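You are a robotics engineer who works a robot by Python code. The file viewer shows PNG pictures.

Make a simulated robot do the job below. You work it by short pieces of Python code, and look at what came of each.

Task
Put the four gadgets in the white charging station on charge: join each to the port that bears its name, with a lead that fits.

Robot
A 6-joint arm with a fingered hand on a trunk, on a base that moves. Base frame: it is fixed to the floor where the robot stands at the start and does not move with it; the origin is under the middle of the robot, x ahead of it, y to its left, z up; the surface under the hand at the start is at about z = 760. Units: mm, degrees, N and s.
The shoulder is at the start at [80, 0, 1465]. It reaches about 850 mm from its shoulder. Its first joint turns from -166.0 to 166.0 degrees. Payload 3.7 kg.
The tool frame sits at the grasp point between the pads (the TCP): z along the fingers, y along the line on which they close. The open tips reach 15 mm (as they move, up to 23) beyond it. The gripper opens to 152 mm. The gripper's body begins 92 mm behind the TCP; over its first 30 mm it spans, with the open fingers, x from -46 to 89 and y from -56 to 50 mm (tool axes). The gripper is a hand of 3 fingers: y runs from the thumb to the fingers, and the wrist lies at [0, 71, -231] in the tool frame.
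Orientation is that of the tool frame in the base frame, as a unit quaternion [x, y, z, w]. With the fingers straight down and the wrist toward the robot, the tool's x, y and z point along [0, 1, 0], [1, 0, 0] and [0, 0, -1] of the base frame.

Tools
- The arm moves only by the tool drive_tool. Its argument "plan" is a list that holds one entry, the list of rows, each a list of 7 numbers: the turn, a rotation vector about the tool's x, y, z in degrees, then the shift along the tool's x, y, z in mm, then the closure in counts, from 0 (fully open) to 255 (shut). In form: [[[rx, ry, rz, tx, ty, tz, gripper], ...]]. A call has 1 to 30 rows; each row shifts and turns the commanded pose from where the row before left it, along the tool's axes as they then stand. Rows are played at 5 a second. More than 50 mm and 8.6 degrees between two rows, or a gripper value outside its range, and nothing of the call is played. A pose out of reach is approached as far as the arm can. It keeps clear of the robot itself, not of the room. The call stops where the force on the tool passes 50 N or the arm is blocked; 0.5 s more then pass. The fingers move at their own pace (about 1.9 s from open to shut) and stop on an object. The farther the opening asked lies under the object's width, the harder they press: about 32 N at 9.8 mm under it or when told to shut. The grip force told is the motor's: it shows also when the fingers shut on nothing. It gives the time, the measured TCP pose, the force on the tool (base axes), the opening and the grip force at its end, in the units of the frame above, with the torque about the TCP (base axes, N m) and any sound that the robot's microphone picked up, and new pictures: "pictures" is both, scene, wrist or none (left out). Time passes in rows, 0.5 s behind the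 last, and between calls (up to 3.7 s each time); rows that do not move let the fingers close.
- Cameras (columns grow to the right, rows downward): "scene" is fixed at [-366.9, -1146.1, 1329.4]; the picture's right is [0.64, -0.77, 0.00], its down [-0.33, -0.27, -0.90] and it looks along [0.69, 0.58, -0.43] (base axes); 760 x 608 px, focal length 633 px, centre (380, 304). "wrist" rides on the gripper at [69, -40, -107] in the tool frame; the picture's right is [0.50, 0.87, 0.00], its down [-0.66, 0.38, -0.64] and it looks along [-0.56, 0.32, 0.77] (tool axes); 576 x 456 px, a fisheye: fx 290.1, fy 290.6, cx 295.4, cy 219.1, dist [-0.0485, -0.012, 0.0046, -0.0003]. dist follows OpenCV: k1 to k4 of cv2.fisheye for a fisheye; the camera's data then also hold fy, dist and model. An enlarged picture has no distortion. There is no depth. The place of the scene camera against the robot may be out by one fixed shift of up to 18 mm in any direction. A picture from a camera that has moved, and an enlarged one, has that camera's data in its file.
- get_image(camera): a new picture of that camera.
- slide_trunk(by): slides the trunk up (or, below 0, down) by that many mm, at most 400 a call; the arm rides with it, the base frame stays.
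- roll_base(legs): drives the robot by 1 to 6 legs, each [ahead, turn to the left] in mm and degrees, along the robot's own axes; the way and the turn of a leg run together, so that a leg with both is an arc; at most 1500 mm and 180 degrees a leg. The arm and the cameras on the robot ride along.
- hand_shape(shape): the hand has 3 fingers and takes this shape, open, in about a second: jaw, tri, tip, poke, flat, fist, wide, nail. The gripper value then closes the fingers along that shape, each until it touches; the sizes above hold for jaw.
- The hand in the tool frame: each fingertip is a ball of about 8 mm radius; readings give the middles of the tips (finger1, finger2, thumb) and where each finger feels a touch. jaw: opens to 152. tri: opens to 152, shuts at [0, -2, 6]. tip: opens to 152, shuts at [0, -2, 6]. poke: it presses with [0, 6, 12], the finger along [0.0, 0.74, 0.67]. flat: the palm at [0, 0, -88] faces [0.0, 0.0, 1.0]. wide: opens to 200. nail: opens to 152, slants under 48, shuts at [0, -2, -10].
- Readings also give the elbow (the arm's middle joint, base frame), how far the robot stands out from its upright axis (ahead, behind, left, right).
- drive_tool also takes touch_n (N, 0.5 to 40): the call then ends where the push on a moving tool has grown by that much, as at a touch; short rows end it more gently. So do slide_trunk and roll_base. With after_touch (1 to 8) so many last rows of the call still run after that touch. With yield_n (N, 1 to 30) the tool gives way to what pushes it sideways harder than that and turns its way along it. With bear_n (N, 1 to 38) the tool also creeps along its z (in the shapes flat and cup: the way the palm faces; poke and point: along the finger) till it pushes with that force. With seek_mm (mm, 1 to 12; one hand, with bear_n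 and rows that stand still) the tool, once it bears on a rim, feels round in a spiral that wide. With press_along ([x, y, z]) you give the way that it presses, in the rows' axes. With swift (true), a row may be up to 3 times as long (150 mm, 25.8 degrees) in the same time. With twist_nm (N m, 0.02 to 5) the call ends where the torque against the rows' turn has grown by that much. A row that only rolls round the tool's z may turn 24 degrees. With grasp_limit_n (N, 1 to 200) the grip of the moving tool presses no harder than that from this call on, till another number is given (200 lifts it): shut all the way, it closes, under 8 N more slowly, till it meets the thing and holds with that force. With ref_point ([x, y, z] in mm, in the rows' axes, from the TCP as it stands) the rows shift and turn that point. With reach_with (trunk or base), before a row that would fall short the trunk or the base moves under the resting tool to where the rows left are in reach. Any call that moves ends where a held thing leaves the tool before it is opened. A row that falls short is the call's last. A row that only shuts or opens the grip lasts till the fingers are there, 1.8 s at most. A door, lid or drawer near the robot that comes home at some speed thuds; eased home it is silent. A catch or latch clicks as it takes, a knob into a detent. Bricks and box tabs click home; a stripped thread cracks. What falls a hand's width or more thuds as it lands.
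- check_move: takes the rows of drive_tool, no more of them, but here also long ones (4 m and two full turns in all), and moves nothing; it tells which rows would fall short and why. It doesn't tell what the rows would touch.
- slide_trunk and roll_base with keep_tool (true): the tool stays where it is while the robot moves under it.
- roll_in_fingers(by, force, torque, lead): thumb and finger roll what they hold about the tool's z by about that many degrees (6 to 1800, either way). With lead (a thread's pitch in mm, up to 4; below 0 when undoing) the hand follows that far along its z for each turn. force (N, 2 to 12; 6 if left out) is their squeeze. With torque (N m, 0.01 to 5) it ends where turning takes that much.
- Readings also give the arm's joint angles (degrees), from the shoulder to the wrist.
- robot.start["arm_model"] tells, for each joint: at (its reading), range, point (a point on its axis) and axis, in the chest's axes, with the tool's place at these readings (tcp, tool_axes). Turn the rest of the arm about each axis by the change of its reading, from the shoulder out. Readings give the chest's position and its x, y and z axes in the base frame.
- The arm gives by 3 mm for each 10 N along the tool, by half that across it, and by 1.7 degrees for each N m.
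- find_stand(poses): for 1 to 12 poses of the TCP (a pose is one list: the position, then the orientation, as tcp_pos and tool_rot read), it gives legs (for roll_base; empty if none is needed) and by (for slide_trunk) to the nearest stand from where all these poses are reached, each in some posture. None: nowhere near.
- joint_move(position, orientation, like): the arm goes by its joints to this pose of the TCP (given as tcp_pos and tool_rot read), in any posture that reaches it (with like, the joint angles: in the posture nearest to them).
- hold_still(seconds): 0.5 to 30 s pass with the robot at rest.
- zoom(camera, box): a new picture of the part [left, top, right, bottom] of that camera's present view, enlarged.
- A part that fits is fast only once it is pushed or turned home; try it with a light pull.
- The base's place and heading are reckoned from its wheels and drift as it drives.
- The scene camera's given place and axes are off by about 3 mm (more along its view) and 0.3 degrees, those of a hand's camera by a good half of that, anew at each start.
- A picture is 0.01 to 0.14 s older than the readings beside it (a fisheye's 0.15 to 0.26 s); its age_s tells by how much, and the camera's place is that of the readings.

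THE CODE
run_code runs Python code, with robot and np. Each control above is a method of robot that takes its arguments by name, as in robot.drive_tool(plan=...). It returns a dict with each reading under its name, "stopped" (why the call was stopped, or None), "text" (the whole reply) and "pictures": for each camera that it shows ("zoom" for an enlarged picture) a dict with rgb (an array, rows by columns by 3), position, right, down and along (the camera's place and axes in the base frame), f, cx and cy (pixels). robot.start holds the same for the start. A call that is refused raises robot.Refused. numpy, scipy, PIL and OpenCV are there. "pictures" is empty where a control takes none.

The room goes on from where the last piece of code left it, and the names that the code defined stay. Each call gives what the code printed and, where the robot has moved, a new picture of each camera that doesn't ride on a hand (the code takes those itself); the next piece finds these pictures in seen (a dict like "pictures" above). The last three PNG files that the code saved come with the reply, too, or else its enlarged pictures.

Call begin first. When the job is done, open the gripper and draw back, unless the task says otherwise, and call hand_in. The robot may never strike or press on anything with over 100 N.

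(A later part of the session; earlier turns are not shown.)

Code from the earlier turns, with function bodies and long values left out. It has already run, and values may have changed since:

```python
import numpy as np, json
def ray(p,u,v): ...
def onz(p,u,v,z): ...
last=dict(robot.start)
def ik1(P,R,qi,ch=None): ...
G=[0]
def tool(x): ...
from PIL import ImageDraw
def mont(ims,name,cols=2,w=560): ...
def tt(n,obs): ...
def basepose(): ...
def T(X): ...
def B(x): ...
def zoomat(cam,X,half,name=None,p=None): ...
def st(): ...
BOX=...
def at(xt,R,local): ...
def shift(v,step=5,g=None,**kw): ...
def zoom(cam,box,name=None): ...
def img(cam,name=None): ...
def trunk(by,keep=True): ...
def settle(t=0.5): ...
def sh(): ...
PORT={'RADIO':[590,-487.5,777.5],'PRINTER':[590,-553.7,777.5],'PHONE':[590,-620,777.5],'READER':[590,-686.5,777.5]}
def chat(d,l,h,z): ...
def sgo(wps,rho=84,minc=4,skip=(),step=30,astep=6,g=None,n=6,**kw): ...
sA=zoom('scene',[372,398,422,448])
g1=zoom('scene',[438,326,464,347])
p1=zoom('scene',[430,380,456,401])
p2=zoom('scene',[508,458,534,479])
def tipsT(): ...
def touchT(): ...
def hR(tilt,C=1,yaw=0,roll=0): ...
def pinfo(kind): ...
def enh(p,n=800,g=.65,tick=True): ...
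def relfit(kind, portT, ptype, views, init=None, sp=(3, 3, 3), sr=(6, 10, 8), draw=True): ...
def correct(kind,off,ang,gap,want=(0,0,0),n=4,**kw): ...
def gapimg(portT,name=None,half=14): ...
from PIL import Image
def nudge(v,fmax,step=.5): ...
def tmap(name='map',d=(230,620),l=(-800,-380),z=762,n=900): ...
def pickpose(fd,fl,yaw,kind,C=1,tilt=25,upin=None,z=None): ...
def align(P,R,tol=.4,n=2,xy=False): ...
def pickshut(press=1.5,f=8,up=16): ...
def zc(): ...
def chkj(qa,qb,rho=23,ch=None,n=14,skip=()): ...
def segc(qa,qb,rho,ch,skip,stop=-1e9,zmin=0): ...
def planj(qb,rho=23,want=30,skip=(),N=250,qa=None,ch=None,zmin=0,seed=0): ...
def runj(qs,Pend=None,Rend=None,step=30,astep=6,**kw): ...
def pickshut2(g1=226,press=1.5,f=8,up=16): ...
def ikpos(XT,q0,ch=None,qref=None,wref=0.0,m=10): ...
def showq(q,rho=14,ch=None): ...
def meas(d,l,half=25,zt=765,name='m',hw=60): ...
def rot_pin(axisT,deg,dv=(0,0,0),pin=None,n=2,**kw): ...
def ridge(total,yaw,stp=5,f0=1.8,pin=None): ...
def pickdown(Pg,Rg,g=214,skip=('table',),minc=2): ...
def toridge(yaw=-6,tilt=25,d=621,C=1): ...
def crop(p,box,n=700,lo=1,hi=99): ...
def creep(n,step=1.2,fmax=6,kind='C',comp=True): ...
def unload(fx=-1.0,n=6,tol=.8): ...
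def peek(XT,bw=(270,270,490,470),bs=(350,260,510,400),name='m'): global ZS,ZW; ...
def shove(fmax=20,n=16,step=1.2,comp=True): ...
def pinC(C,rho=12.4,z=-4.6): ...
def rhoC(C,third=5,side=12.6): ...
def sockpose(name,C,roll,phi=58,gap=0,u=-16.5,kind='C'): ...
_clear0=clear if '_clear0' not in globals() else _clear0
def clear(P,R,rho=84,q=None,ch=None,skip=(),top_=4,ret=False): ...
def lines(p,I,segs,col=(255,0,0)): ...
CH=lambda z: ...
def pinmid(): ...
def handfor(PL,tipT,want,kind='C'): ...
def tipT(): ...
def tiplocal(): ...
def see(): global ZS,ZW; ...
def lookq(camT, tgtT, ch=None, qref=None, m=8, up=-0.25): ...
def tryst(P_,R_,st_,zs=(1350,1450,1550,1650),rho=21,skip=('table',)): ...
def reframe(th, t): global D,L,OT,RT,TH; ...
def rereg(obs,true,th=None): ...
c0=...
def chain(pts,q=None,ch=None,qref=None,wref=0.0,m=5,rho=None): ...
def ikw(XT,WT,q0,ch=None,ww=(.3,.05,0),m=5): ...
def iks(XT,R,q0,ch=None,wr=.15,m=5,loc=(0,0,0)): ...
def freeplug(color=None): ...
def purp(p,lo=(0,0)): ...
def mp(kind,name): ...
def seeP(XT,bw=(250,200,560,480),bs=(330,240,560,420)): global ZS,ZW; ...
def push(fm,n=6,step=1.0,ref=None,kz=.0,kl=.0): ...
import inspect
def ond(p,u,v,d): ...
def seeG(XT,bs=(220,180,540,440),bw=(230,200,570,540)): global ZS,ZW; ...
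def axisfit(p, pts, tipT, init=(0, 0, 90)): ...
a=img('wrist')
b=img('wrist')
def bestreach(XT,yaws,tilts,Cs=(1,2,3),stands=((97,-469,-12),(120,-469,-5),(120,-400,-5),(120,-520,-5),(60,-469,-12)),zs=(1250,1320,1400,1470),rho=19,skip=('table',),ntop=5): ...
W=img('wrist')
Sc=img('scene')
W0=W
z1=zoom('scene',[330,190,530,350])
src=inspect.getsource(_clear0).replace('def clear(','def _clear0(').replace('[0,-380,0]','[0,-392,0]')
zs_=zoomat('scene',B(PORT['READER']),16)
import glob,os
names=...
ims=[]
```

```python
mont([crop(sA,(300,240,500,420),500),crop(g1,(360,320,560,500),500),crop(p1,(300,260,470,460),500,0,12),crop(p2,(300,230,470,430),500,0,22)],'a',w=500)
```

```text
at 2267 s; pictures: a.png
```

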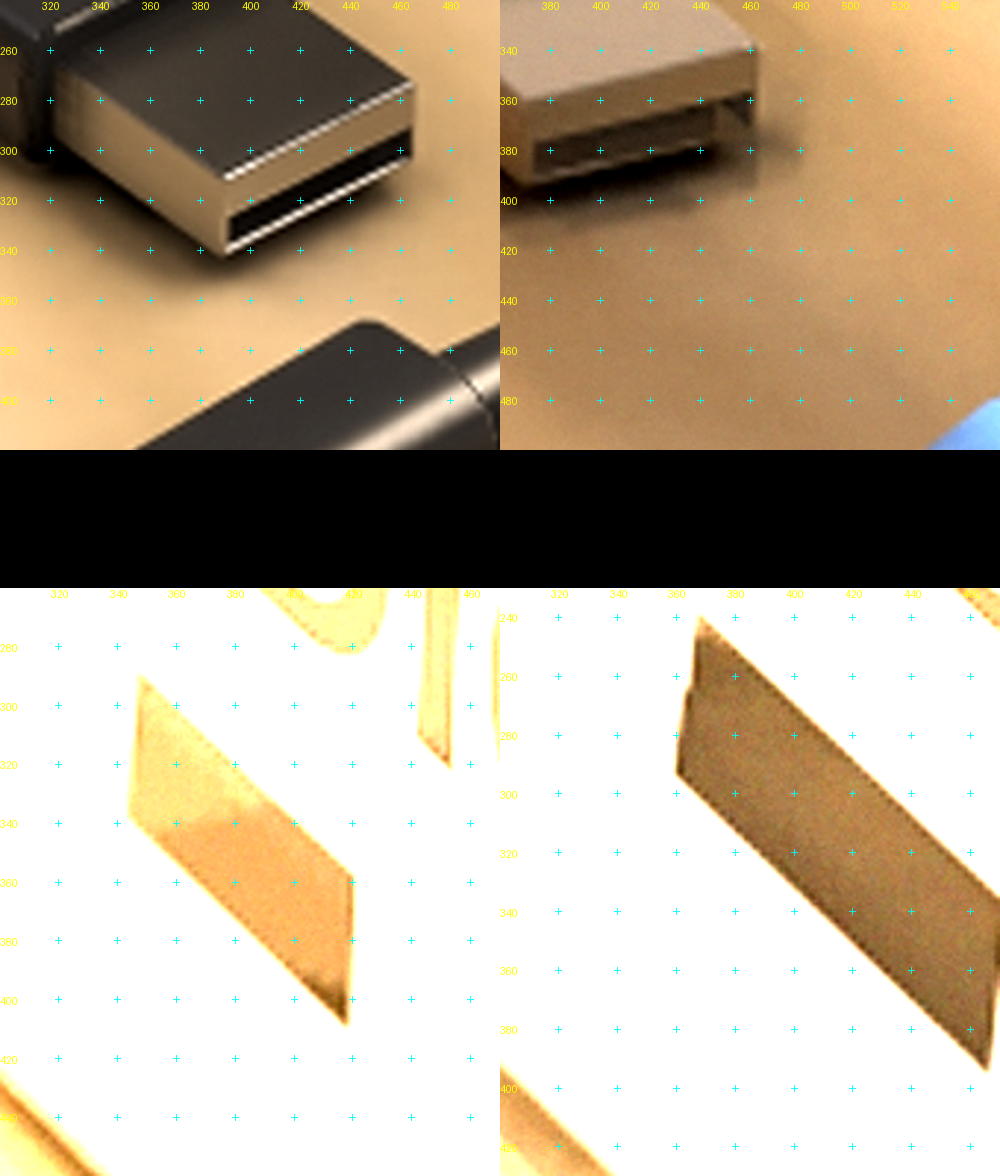

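```python
out=[]
for yw in (60,70,80,90):
  for tl in (10,15,20,25):
    Rr=hR(tl,3,yaw=yw);Pp=at([712,-306,762.5],Rr,pinC(3,16.3))
    best=None
    for s_ in ((97,-469,-12),(120,-474,-12),(140,-478,-12),(120,-520,-12)):
      for z_ in (1200,1250,1300):
        ch=chat(*s_,z_);q,e=ik1(Pp,Rr,np.array([-18,37,0,52,55,-67,104.]),ch)
        if e<1:
            c=clear(Pp,Rr,21,q,ch,skip=('table',));k=min(x[0] for x in c if x[2] in('fore','upper')) if any(x[2] in('fore','upper') for x in c) else 99
            if s_[0]==97 and z_==1250: c0=c[:3]
            if best is None or k>best[0]+.5: best=(k,s_,z_,q.round(),c[:3])
    print(yw,tl,best,'| here',c0)
```

```text
60 10 (-19.2, (120, -520, -12), 1200, array([-29.,  35.,   0.,  71.,  34., -68., 135.]), [(-19.2, 'sign', 'fore'), (5.7, 'sill', 'palm'), (8.1, 'wall', 'cam')]) | here [(-31.8, 'sign', 'fore'), (5.7, 'sill', 'palm'), (8.1, 'wall', 'cam')]
60 15 (-9.3, (120, -520, -12), 1200, array([-28.,  32.,   0.,  74.,  39., -66., 132.]), [(-9.3, 'sign', 'fore'), (7.5, 'sill', 'cam'), (10.5, 'gusset', 'f2.1.1.0')]) | here [(-20.4, 'sign', 'fore'), (7.5, 'sill', 'cam'), (10.5, 'gusset', 'f2.1.1.0')]
60 20 (2.0, (120, -520, -12), 1200, array([-26.,  29.,   0.,  76.,  44., -63., 129.]), [(2.0, 'sign', 'fore'), (6.1, 'sill', 'cam'), (9.0, 'gusset', 'f2.1.1.0')]) | here [(-8.2, 'sign', 'fore'), (6.1, 'sill', 'cam'), (9.0, 'gusset', 'f2.1.1.0')]
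60 25 (13.4, (120, -520, -12), 1200, array([-25.,  27.,   0.,  77.,  50., -60., 125.]), [(5.5, 'sill', 'cam'), (7.7, 'gusset', 'f2.1.1.0'), (13.4, 'sign', 'fore')]) | here [(3.5, 'sign', 'fore'), (5.5, 'sill', 'cam'), (7.7, 'gusset', 'f2.1.1.0')]
70 10 (-11.5, (120, -520, -12), 1200, array([-28.,  37.,   0.,  65.,  41., -73., 124.]), [(-11.5, 'sign', 'fore'), (4.6, 'sill', 'palm'), (7.6, 'wall', 'cam')]) | here [(-22.8, 'sign', 'fore'), (4.6, 'sill', 'palm'), (7.6, 'wall', 'cam')]
70 15 (2.2, (120, -520, -12), 1200, array([-26.,  35.,   0.,  68.,  46., -71., 122.]), [(2.2, 'sign', 'fore'), (7.4, 'sill', 'palm'), (11.1, 'wall', 'cam')]) | here [(-9.3, 'sign', 'fore'), (7.4, 'sill', 'palm'), (11.1, 'wall', 'cam')]
70 20 (15.0, (120, -520, -12), 1200, array([-24.,  33.,   0.,  69.,  51., -70., 118.]), [(6.1, 'sill', 'cam'), (13.1, 'gusset', 'f2.1.1.0'), (14.6, 'wall', 'cam')]) | here [(3.3, 'sign', 'fore'), (6.1, 'sill', 'cam'), (13.1, 'gusset', 'f2.1.1.0')]
70 25 (99, (120, -520, -12), 1200, array([-23.,  31.,   0.,  70.,  57., -68., 114.]), [(5.5, 'sill', 'cam'), (13.4, 'gusset', 'f2.1.1.0'), (15.1, 'foot', 'f2.1.0.7')]) | here [(5.5, 'sill', 'cam'), (13.4, 'gusset', 'f2.1.1.0'), (14.9, 'sign', 'fore')]
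80 10 (-6.9, (120, -520, -12), 1200, array([-27.,  41.,   0.,  59.,  45., -78., 114.]), [(-6.9, 'sign', 'fore'), (4.0, 'sill', 'palm'), (9.6, 'wall', 'cam')]) | here [(-20.9, 'sign', 'fore'), (4.0, 'sill', 'palm'), (9.6, 'wall', 'cam')]
80 15 (7.1, (120, -520, -12), 1200, array([-25.,  39.,   0.,  60.,  51., -77., 111.]), [(5.5, 'sill', 'palm'), (7.1, 'sign', 'fore'), (11.4, 'wall', 'cam')]) | here [(-6.8, 'sign', 'fore'), (5.5, 'sill', 'palm'), (11.4, 'wall', 'cam')]
80 20 (20.4, (120, -520, -12), 1200, array([-23.,  37.,   0.,  61.,  56., -76., 108.]), [(6.1, 'sill', 'cam'), (13.2, 'wall', 'cam'), (19.4, 'foot', 'f2.1.0.7')]) | here [(6.1, 'sill', 'cam'), (6.6, 'sign', 'fore'), (13.2, 'wall', 'cam')]
80 25 (99, (140, -478, -12), 1200, array([-17.,  31.,   0.,  70.,  62., -82., 106.]), [(5.5, 'sill', 'cam'), (15.0, 'wall', 'cam'), (17.2, 'foot', 'f2.1.0.7')]) | here [(5.5, 'sill', 'cam'), (15.0, 'wall', 'cam'), (17.2, 'foot', 'f2.1.0.7')]
90 10 (-2.2, (120, -520, -12), 1200, array([-26.,  45.,   0.,  51.,  48., -83., 104.]), [(-2.2, 'sign', 'fore'), (2.4, 'sill', 'fore'), (14.0, 'wall', 'cam')]) | here [(5.5, 'sill', 'cam'), (15.0, 'wall', 'cam'), (17.2, 'foot', 'f2.1.0.7')]
90 15 (-1.9, (97, -469, -12), 1200, array([-18.,  48.,   0.,  42.,  55., -85.,  94.]), [(-1.9, 'sill', 'fore'), (-1.8, 'sign', 'fore'), (14.0, 'wall', 'cam')]) | here [(5.5, 'sill', 'cam'), (15.0, 'wall', 'cam'), (17.2, 'foot', 'f2.1.0.7')]
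90 20 (-4.6, (97, -469, -12), 1200, array([-17.,  48.,   0.,  39.,  60., -85.,  90.]), [(-4.6, 'sill', 'fore'), (10.2, 'sign', 'fore'), (14.0, 'wall', 'cam')]) | here [(5.5, 'sill', 'cam'), (15.0, 'wall', 'cam'), (17.2, 'foot', 'f2.1.0.7')]
90 25 (-5.0, (97, -469, -12), 1200, array([-15.,  49.,   0.,  35.,  65., -85.,  86.]), [(-5.0, 'sill', 'fore'), (14.0, 'wall', 'cam'), (20.6, 'foot', 'f2.1.0.7')]) | here [(5.5, 'sill', 'cam'), (15.0, 'wall', 'cam'), (17.2, 'foot', 'f2.1.0.7')]
at 2267 s; pictures: none, as the robot has not moved
```

```python
ch=chat(*basepose(),1250);qi=np.array([-15,38,0,50,60,-76,100.])
def colclear(d,l,yw,tl,zs=(765,775,790,810,830,850,880)):
    Rr=hR(tl,3,yaw=yw);w=(99,);q=qi
    for z_ in zs:
        Pp=at([d,l,z_],Rr,pinC(3,16.3));q,e=ik1(Pp,Rr,q,ch);c=clear(Pp,Rr,23,q,ch,skip=('table',))[0]
        if e>1: return (-99,'ik')
        if c[0]<w[0]: w=c+(z_,)
    return w
for yw,tl in ((80,25),(95,22),(105,18)):
  print(yw,tl)
  for d_ in (655,665,675):
    print(d_,[(l_,)+colclear(d_,l_,yw,tl) for l_ in (-360,-380,-400)])
```

```text
80 25
655 [(-360, -4.0, 'foot', 'f2.0.0.0', 765), (-380, -4.0, 'foot', 'f2.0.0.0', 765), (-400, -4.3, 'station', 'f1.1.1.0', 765)]
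665 [(-360, -3.5, 'foot', 'f2.0.0.3', 765), (-380, -3.5, 'foot', 'f2.0.0.3', 765), (-400, -4.3, 'station', 'f1.1.1.0', 765)]
675 [(-360, -11.0, 'sill', 'cam', 790), (-380, -11.0, 'sill', 'cam', 790), (-400, -11.0, 'sill', 'cam', 790)]
95 22
655 [(-360, -3.7, 'foot', 'f2.0.0.0', 765), (-380, -3.7, 'foot', 'f2.0.0.0', 765), (-400, 1.4, 'station', 'f2.1.1.0', 765)]
665 [(-360, -3.0, 'foot', 'f2.0.0.3', 765), (-380, -3.0, 'foot', 'f2.0.0.3', 765), (-400, -1.1, 'sill', 'cam', 790)]
675 [(-360, -11.1, 'sill', 'cam', 790), (-380, -11.1, 'sill', 'cam', 790), (-400, -11.1, 'sill', 'cam', 790)]
105 18
655 [(-360, -3.4, 'foot', 'f2.0.0.0', 765), (-380, -3.4, 'foot', 'f2.0.0.0', 765), (-400, -99, 'ik')]
665 [(-360, -2.2, 'foot', 'f2.0.0.3', 765), (-380, -1.1, 'foot', 'f2.0.0.3', 765), (-400, -4.3, 'station', 'f2.1.1.0', 765)]
675 [(-360, -5.5, 'sill', 'cam', 790), (-380, -5.5, 'sill', 'cam', 790), (-400, -5.5, 'sill', 'cam', 790)]
at 2267 s; pictures: none, as the robot has not moved
```

```python
zs1=zoom('scene',[465,215,545,279]);
def cr(p,box,k=6):
    I=Image.fromarray(p['rgb']).crop(box).resize(((box[2]-box[0])*k,(box[3]-box[1])*k),Image.BICUBIC);I=Image.fromarray((255*(np.array(I)/255.)**.7).astype(np.uint8));dr=ImageDraw.Draw(I,'RGBA')
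    for x in range(box[0],box[2],10):
        dr.text(((x-box[0])*k,0),str(x),fill=(255,255,0,255))
        for y in range(box[1],box[3],10): u,v=(x-box[0])*k,(y-box[1])*k;dr.line([u-2,v,u+2,v],fill=(0,255,255,220));dr.line([u,v-2,u,v+2],fill=(0,255,255,220))
    for y in range(box[1],box[3],10): dr.text((0,(y-box[1])*k),str(y),fill=(255,255,0,255))
    return I
print(T(a['position']),T(b['position']))
mont([cr(a,(330,0,430,100)),cr(b,(280,0,380,100)),enh(zs1)],'a',cols=3,w=600)
```

```text
[ 428.64 -539.35  843.49] [ 416.45 -547.75  913.08]
at 2267 s; pictures: a.png
```

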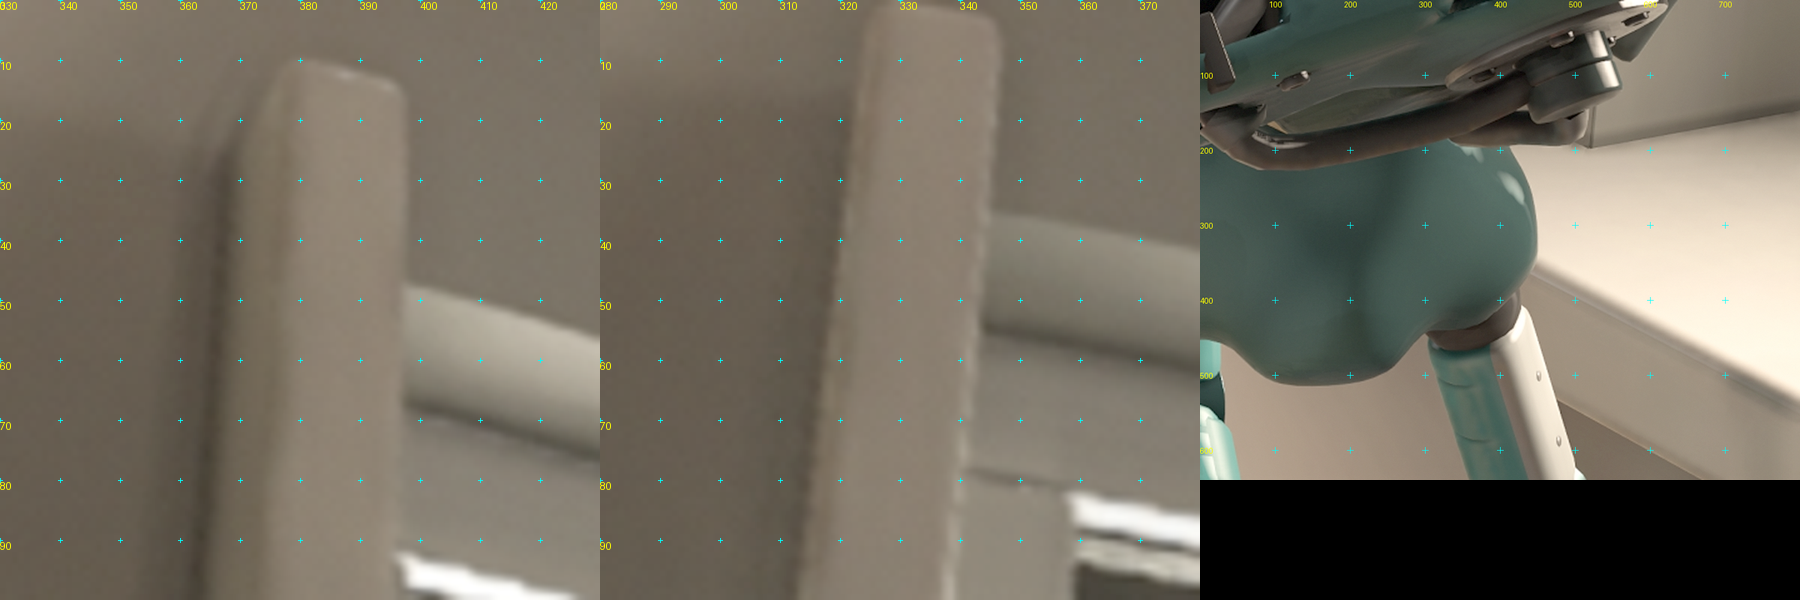

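```python
def ondp(p,u,v,d):
    o,dr=ray(p,u,v);t=(d-T(o)[0])/(dr@D);return T(o+dr*t)
for d_ in (750,760,770):
    print(d_,'b low',ondp(b,321.5,30,d_),ondp(b,313.5,90,d_),'b top',ondp(b,345.5,30,d_),'a top',ondp(a,398,30,d_),'a low',ondp(a,376,30,d_))
print('a wall',ondp(a,368,30,820),ondp(a,364.5,90,820))
tt('sill top-left',[(a,396.5,14),(b,346,4)])
print([ondp(Sc,465+u/10,215+v/10,d_) for d_ in (755,765) for u,v in((700,470),(700,640))])
```

```text
750 b low [ 750.   -373.73  917.6 ] [ 750.   -458.61  916.73] b top [ 750.   -368.03  947.19] a top [ 750.   -348.68  942.96] a low [ 750.   -357.5   914.21]
760 b low [ 760.   -368.51  917.74] [ 760.   -455.94  916.84] b top [ 760.   -362.65  948.21] a top [ 760.   -342.74  946.06] a low [ 760.   -351.84  916.41]
770 b low [ 770.   -363.29  917.87] [ 770.   -453.27  916.95] b top [ 770.   -357.26  949.24] a top [ 770.   -336.81  949.15] a low [ 770.   -346.19  918.61]
a wall [ 820.   -321.26  917.37] [ 820.   -423.42  918.42]
sill top-left [ 770.41 -308.95  947.11] [0.67, 0.67]
[array([ 755.  , -481.37,  964.72]), array([ 755.  , -485.72,  937.58]), array([ 765.  , -470.32,  959.  ]), array([ 765.  , -474.73,  931.44])]
at 2267 s; pictures: none, as the robot has not moved
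```

```python
BOX['sill']=([767,-1500,914],[900,-304,951])
RG=hR(22,3,yaw=85);pn3=pinC(3,16.3);ch=chat(*basepose(),1250);q=np.array([-5,30,0,80,58,-90,105.])
WP=[[660,-420,900],[668,-385,850],[670,-375,800],[675,-372,774],[712,-350,770],[712,-348,763],[712,-309,763]]
for x in WP:
    P_=at(x,RG,pn3);q,e=ik1(P_,RG,q,ch);print(x,q.round(),round(e,1),clear(P_,RG,24,q,ch,skip=('table',))[:3])
trunk(1255-last['chest position'][2]);st()
```

```text
[660, -420, 900] [  -3.   36.    0.   81.   66. -106.  113.] 0.0 [(33.4, 'sign', 'palm'), (45.0, 'sill', 'f1.1.1.0'), (65.7, 'wall', 'cam')]
[668, -385, 850] [ -7.  35.   0.  73.  63. -98. 106.] 0.0 [(12.4, 'sill', 'cam'), (40.4, 'sign', 'palm'), (53.7, 'gusset2', 'f3.0.1.0')]
[670, -375, 800] [ -8.  34.   0.  64.  62. -92.  97.] 0.0 [(4.7, 'sill', 'cam'), (31.8, 'foot', 'f2.0.0.3'), (35.8, 'station', 'f1.1.1.0')]
[675, -372, 774] [ -9.  35.   0.  55.  62. -89.  91.] 0.0 [(6.5, 'foot', 'f2.0.0.7'), (9.6, 'sill', 'cam'), (29.3, 'station', 'f1.1.1.0')]
[712, -350, 770] [-11.  48.   0.  29.  63. -80.  81.] 0.0 [(7.3, 'sill', 'cam'), (13.7, 'wall', 'cam'), (22.8, 'foot', 'f2.1.0.3')]
[712, -348, 763] [-12.  50.   0.  23.  64. -78.  77.] 0.0 [(13.7, 'wall', 'cam'), (14.3, 'sill', 'cam'), (18.7, 'foot', 'f2.1.0.3')]
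[712, -309, 763] [-16.  51.   0.  21.  65. -74.  78.] 0.0 [(13.7, 'wall', 'cam'), (14.3, 'sill', 'cam'), (15.6, 'sign', 'fore')]
trunk None 1253.6
T [ 654.11 -441.4   914.1 ] zdir [ 0.11  0.29 -0.95] ydir [-0.32 -0.89 -0.31] F [-0.31  0.63  0.2 ] w 21.2 gf 0.2 q [-0.5, 31.6, 0.0, 95.2, 59.3, -102.5, 125.7]
at 2270 s; pictures: scene
```

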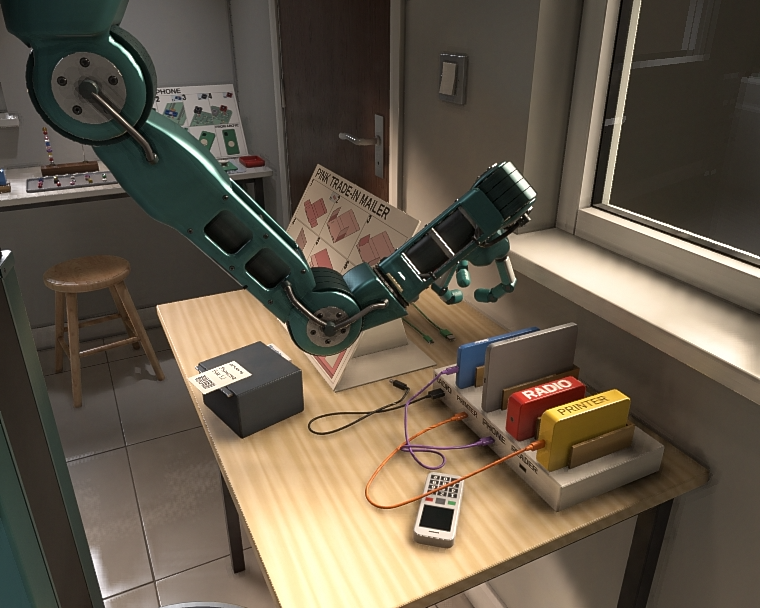

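```python
RG=hR(24,3,yaw=80);G[0]=208
sgo([(at([660,-420,900],RG,pn3),RG),(at([664,-385,850],RG,pn3),RG)],rho=23,step=10,touch_n=4)
r=sgo([(at([665,-378,800],RG,pn3),RG),(at([668,-375,778],RG,pn3),RG)],rho=23,step=6,minc=2,skip=('table',),touch_n=3);settle();sh();st();print(tipsT())
mont([img('wrist'),zoom('scene',[380,180,600,356])],'a',w=750)
```

```text
worst ((16.6, 'sill', 'cam'), array([ 665.62, -375.83,  849.11])) ikerr 0.0 q [ -6.22  31.01   0.    77.94  64.03 -94.48 108.91]
worst ((9.6, 'foot', 'f2.0.0.3'), array([ 669.62, -365.83,  777.11])) ikerr 0.0 q [ -7.48  30.75   0.    62.68  63.68 -86.5   95.54]
T [ 669.55 -366.24  778.5 ] F [-0.2   0.38  0.06] w 25.9 gf 0.0 tips [[18.8, 10.5, -8.8], [-20.2, 11.0, -9.0], [0.8, -22.0, -9.9]] touch None
T [ 669.55 -366.24  778.5 ] zdir [ 0.08  0.41 -0.91] ydir [-0.16 -0.9  -0.41] F [-0.78  0.43  0.2 ] w 25.9 gf 0.0 q [-7.3, 30.3, 0.0, 63.0, 64.0, -86.1, 95.4]
[[ 685.67 -382.59  782.2 ]
 [ 647.21 -376.12  782.14]
 [ 673.19 -350.68  796.6 ]]
at 2278 s; pictures: scene, a.png
```

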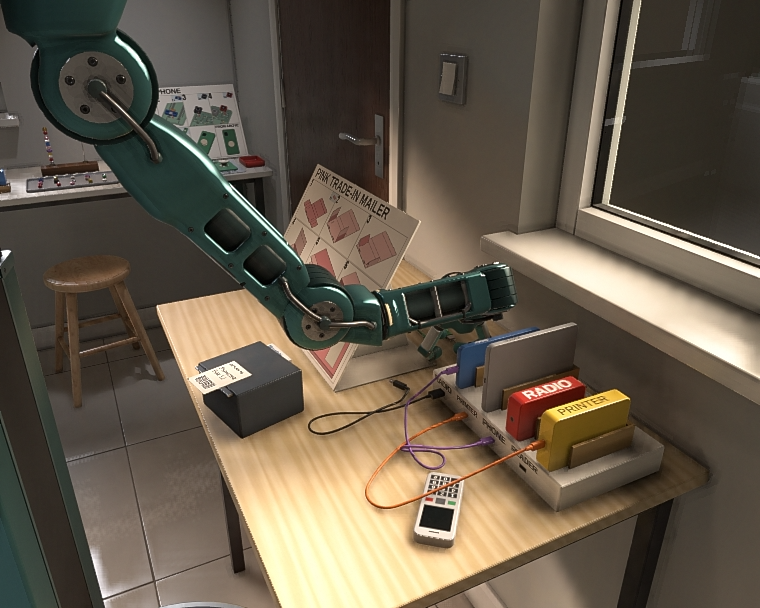

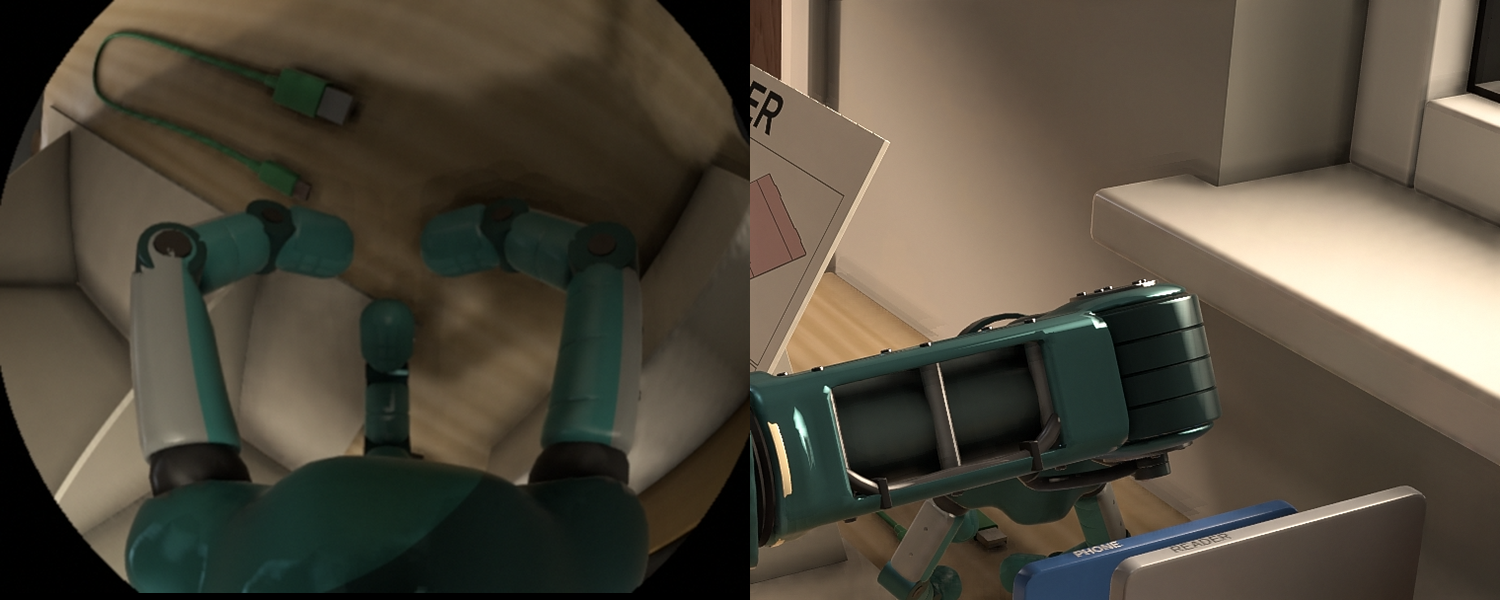

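```python
r=sgo([(at([682,-358,772],RG,pn3),RG),(at([711,-348,769],RG,pn3),RG)],rho=23,step=3,minc=2,skip=('table',),touch_n=3);print(r['stopped']);settle();sh();st();print(tipsT())
zw=meas(700,-320,half=40,hw=90,zt=766);mont([Image.open('m.png'),zoom('scene',[400,220,560,348])],'a',cols=1,w=1200)
```

```text
worst ((4.8, 'foot', 'f2.0.1.0'), array([ 683.62, -348.83,  771.11])) ikerr 0.0 q [-10.89  42.6    0.    38.27  65.2  -77.97  85.59]
None
T [ 710.65 -340.05  767.1 ] F [-0.19 -0.04 -0.11] w 25.9 gf 0.0 tips [[18.8, 10.5, -8.8], [-20.2, 11.0, -9.0], [0.8, -22.0, -9.9]] touch None
T [ 710.65 -340.05  767.1 ] zdir [ 0.08  0.4  -0.91] ydir [-0.16 -0.9  -0.41] F [-0.22 -0.03  0.3 ] w 25.9 gf 0.0 q [-10.8, 41.9, 0.0, 39.0, 65.3, -77.7, 85.5]
[[ 726.81 -356.33  770.96]
 [ 688.32 -349.99  770.7 ]
 [ 714.16 -324.38  785.12]]
at 2283 s; pictures: scene, m.png, a.png
```

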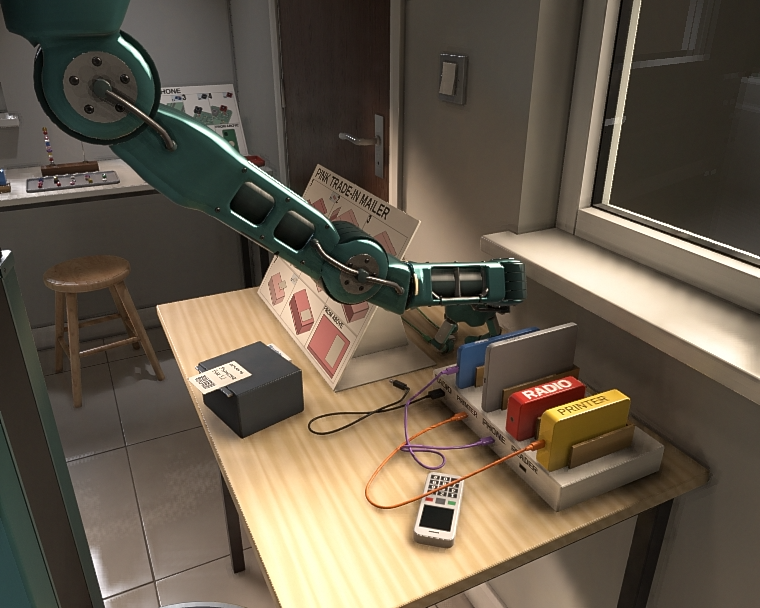

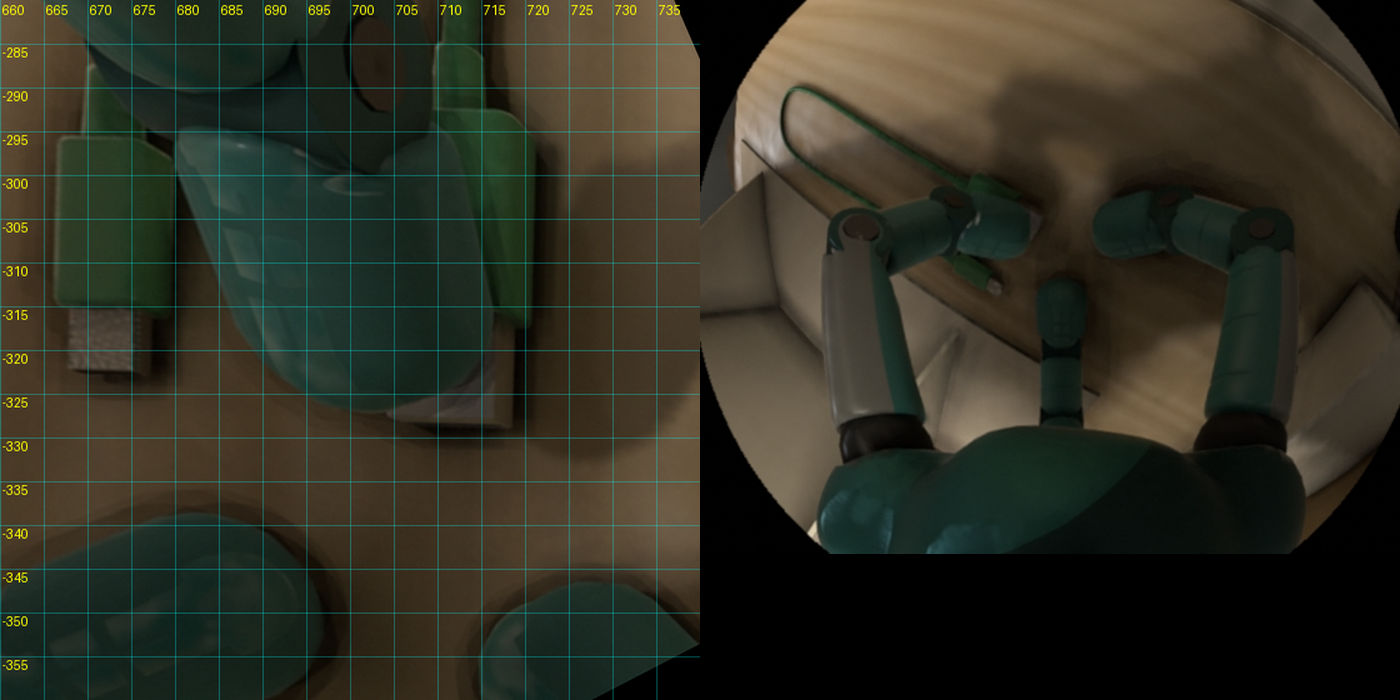

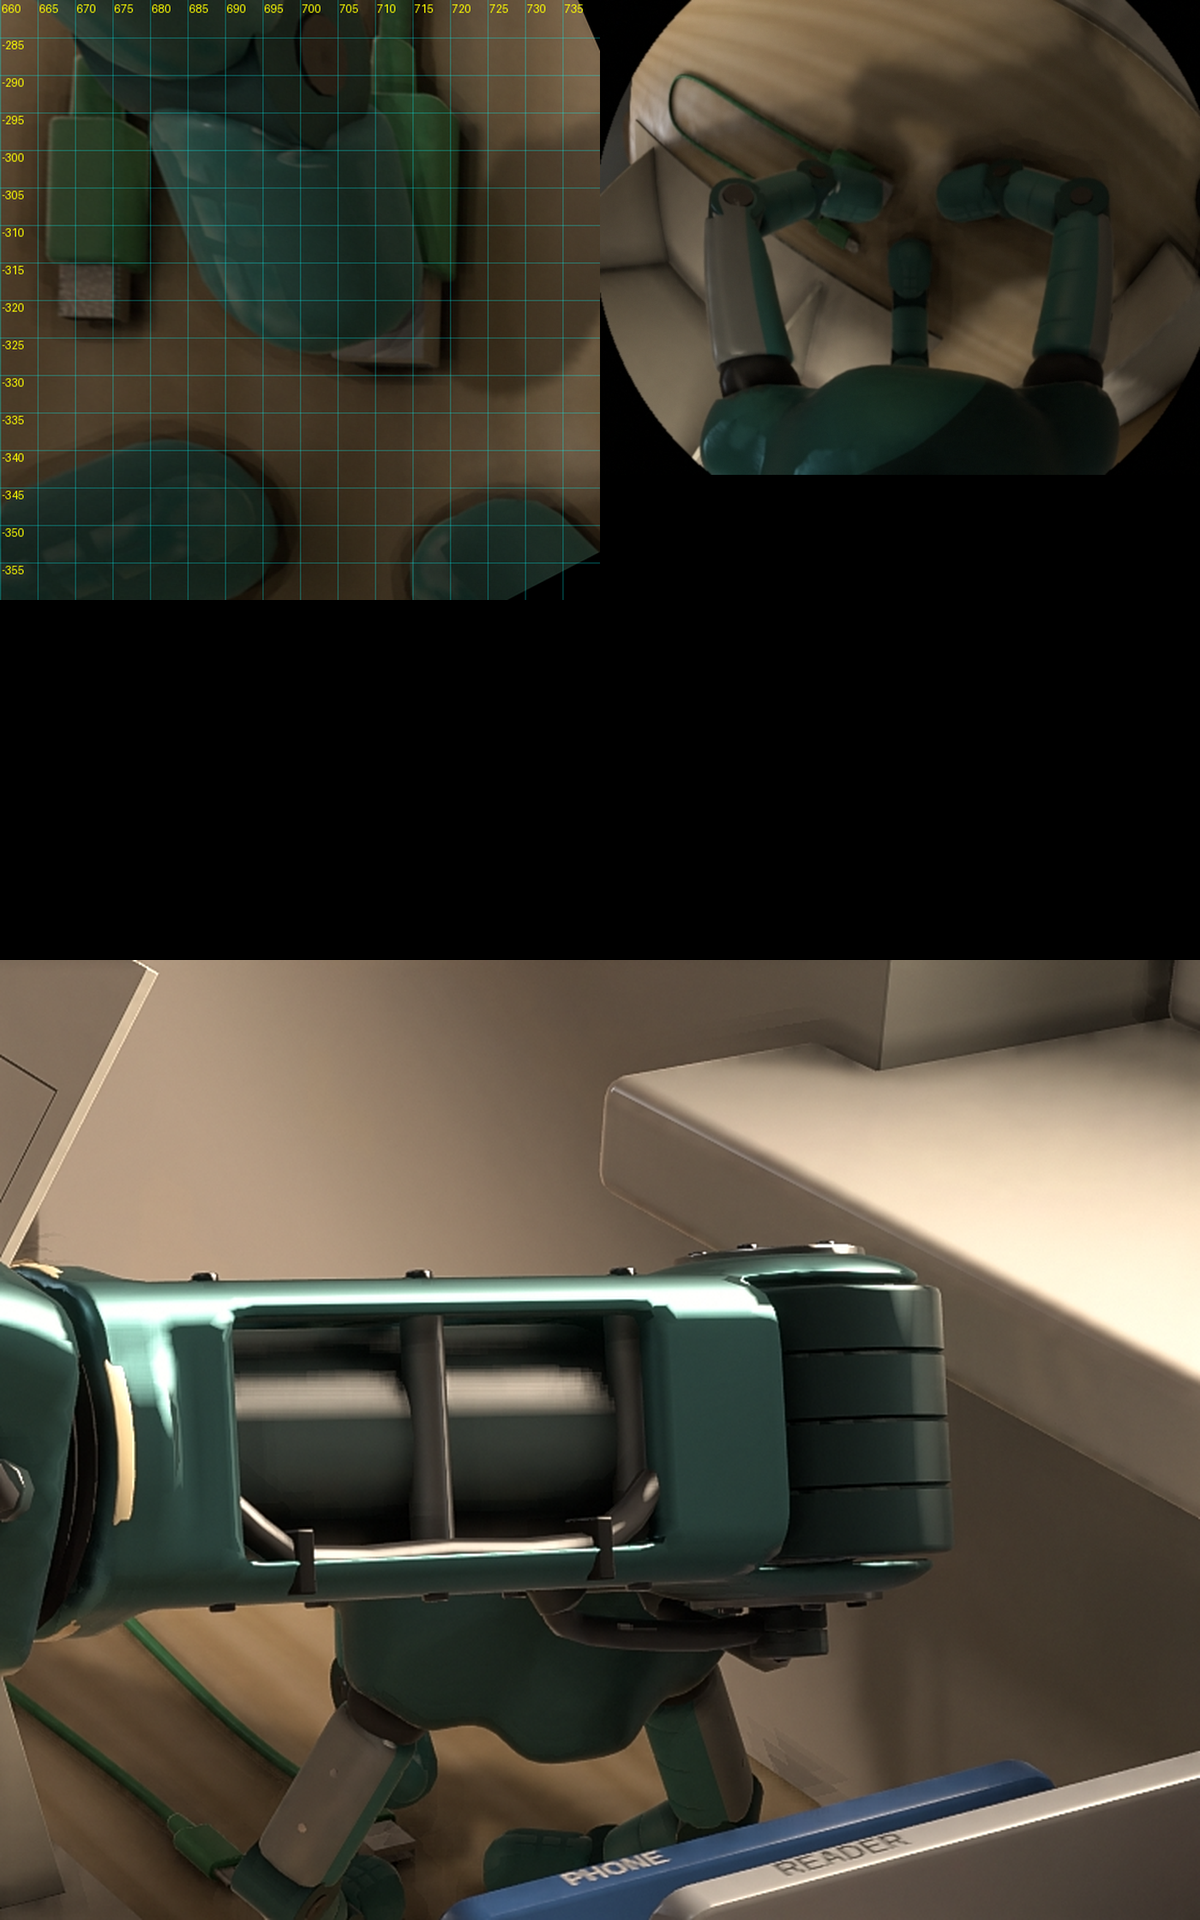

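```python
shift([4.7,0,0],step=2,touch_n=3);shift([0,0,-5],step=.8,touch_n=1.2);settle();sh();print(tipsT())
shift([0,0,.6],step=.6)
r=shift([0,20,0],step=2,touch_n=3);settle();sh();print(tipsT());a1=zoomat('wrist',tool([0,0,-5]),110)
if not r['stopped']:
    r=shift([0,19,0],step=2,touch_n=3);settle();sh();print(tipsT())
a2=zoomat('wrist',tool([0,0,-5]),110)
def br(p,g=.6): return Image.fromarray((255*np.clip(p['rgb']/np.percentile(p['rgb'],99.5),0,1)**g).astype(np.uint8))
mont([br(a1),br(a2)],'a',w=700)
```

```text
STOP: stopped in row 4: the force on the tool changed by as much as was asked; the commanded pose now lies on the row's line, as far along as the tool got []
T [ 716.95 -338.63  766.1 ] F [-0.18  0.26  0.25] w 27.5 gf 0.0 tips [[18.8, 10.5, -8.8], [-19.2, 11.4, -9.3], [0.8, -22.0, -9.9]] touch None
[[ 733.11 -354.91  769.96]
 [ 695.53 -349.22  769.82]
 [ 720.46 -322.96  784.12]]
T [ 716.42 -318.97  765.5 ] F [ 0.21 -0.02  0.07] w 27.5 gf 0.2 tips [[18.8, 10.5, -8.8], [-19.2, 11.4, -9.3], [0.8, -22.0, -9.9]] touch None
[[ 732.58 -335.25  769.36]
 [ 695.   -329.56  769.22]
 [ 719.93 -303.3   783.52]]
T [ 714.54 -299.64  765.5 ] F [ 0.03 -0.09  0.15] w 27.2 gf 0.1 tips [[18.8, 10.5, -8.8], [-19.6, 10.7, -10.2], [0.8, -22.0, -9.9]] touch None
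[[ 730.68 -315.94  769.33]
 [ 692.76 -309.86  770.38]
 [ 718.11 -283.96  783.51]]
at 2292 s; pictures: scene, a.png
```

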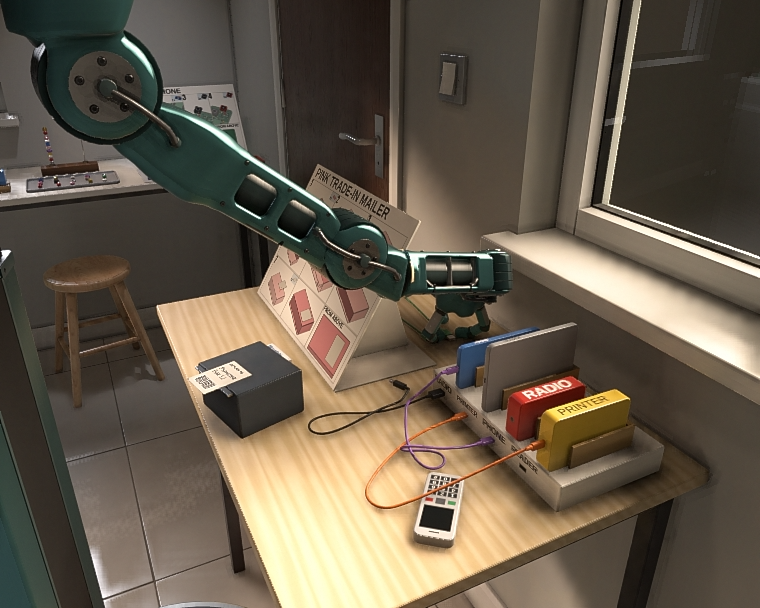

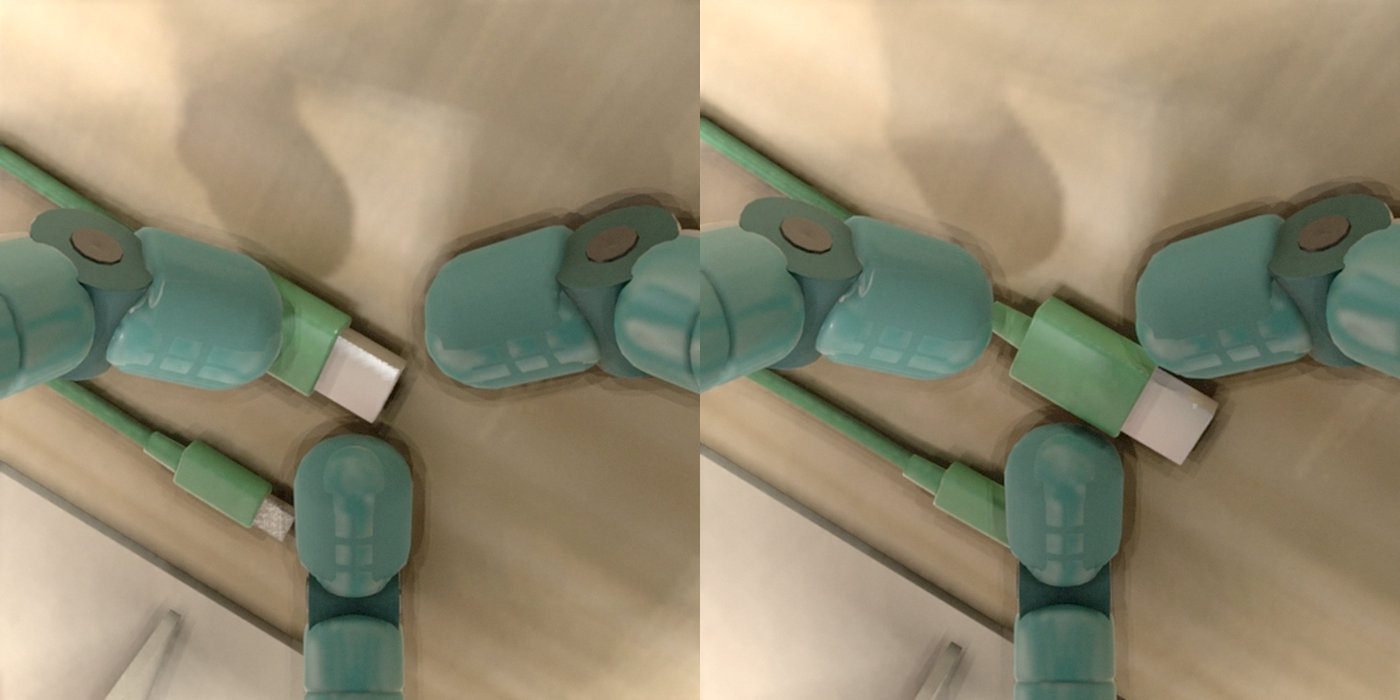

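```python
shift([0.5,4.5,0],step=1.5,touch_n=3)
a1,a2=pickshut2(g1=216,up=6,f=8);print(tipsT(),touchT());mont([br(a1),br(a2)],'a',w=700)
```

```text
STOP: stopped in row 5: the force on the tool changed by as much as was asked; the commanded pose now lies on the row's line, as far along as the tool got []
T [ 717.12 -296.16  765.  ] F [-0.73 -0.39  1.29] w 22.2 gf 0.0 tips [[17.0, 9.8, -10.2], [-17.0, 10.1, -9.5], [-0.4, -20.6, -9.9]] touch [None, [-17.0, 16.7, -1.6], None]
T [ 717.91 -296.59  763.  ] F [-0.36  0.45  2.57] w 12.0 gf 5.2 tips [[14.8, 9.7, -10.7], [-15.5, 9.5, -10.0], [-0.3, -8.7, -11.3]] touch [[7.4, 10.2, -2.8], [-8.8, 11.7, -3.3], [4.9, -4.0, -3.7]]
T [ 716.41 -296.89  768.8 ] F [-0.38  0.07  0.06] w 10.6 gf 8.1 tips [[14.8, 9.7, -10.7], [-15.5, 9.5, -10.0], [0.0, -5.7, -13.3]] touch [[7.7, 9.7, -2.4], [-8.3, 9.5, -2.2], None]
[[ 728.65 -312.5   774.66]
 [ 698.9  -306.72  774.03]
 [ 716.34 -297.09  783.27]] [array([ 722.27, -307.93,  767.06]), array([ 706.57, -304.86,  766.92]), None]
at 2303 s; pictures: scene, a.png
```

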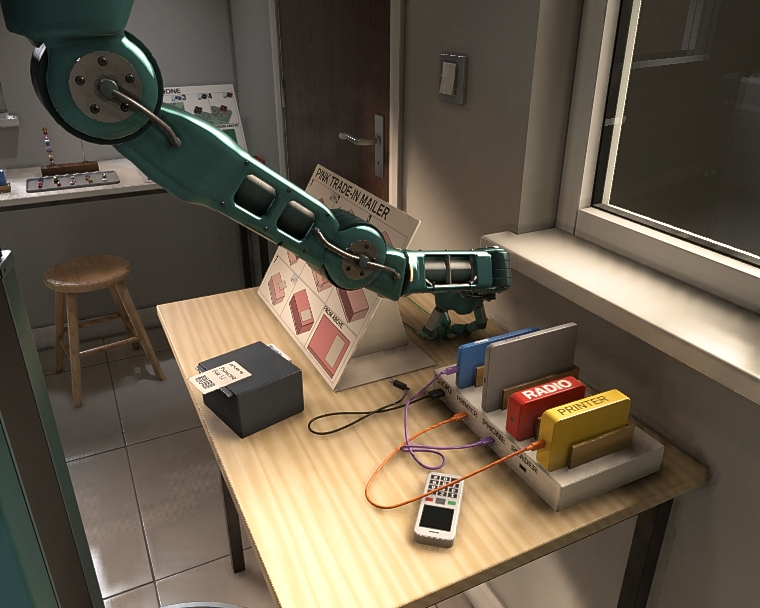

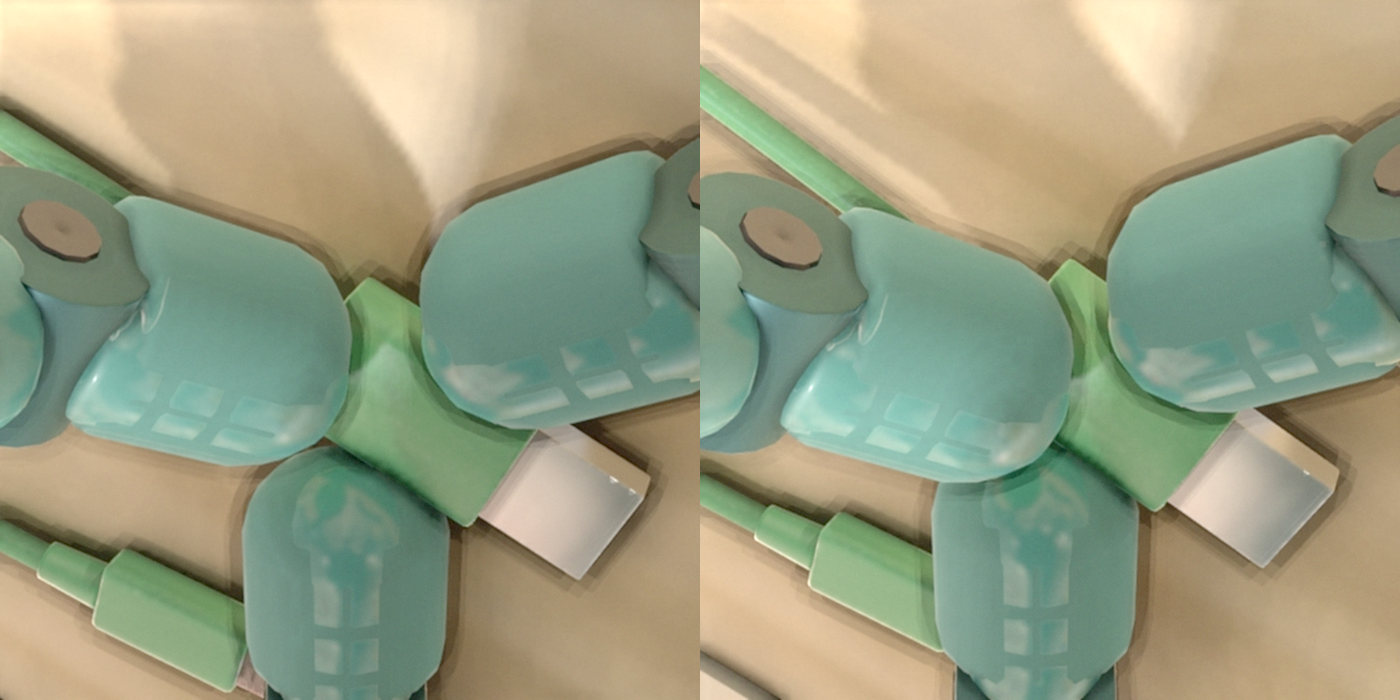

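```python
RHA=[17.5,17.5,7]
r=sgo([(at([705,-345,771],RG,pn3),RG),(at([676,-368,775],RG,pn3),RG),(at([665,-378,785],RG,pn3),RG)],rho=RHA,step=4,minc=2,skip=('table',),touch_n=4);print(r['stopped']);settle();sh()
a1=zoomat('wrist',tool([0,0,-5]),110)
if last['touch'] and not r['stopped']:
    r=sgo([(at([663,-385,850],RG,pn3),RG),(at([655,-425,900],RG,pn3),RG)],rho=RHA,step=6,minc=2,touch_n=4);print(r['stopped']);settle();sh()
mont([br(a1),br(img('wrist'))],'a',w=700)
```

```text
worst ((4.3, 'sill', 'cam'), array([ 692.12, -347.33,  772.11])) ikerr 0.0 q [ -7.08  30.05   0.    65.44  63.62 -87.76  97.21]
STOP: stopped in row 1: the held thing left the tool; the commanded pose is now the measured one []
stopped in row 1: the held thing left the tool; the commanded pose is now the measured one
T [ 716.41 -296.89  768.7 ] F [-0.06  0.14 -0.58] w 10.7 gf 7.8 tips [[14.8, 9.7, -10.7], [-15.5, 9.5, -10.0], [0.0, -5.7, -13.3]] touch [[7.9, 10.6, -2.9], [-8.1, 9.3, -2.1], None]
at 2309 s; pictures: scene, a.png
```

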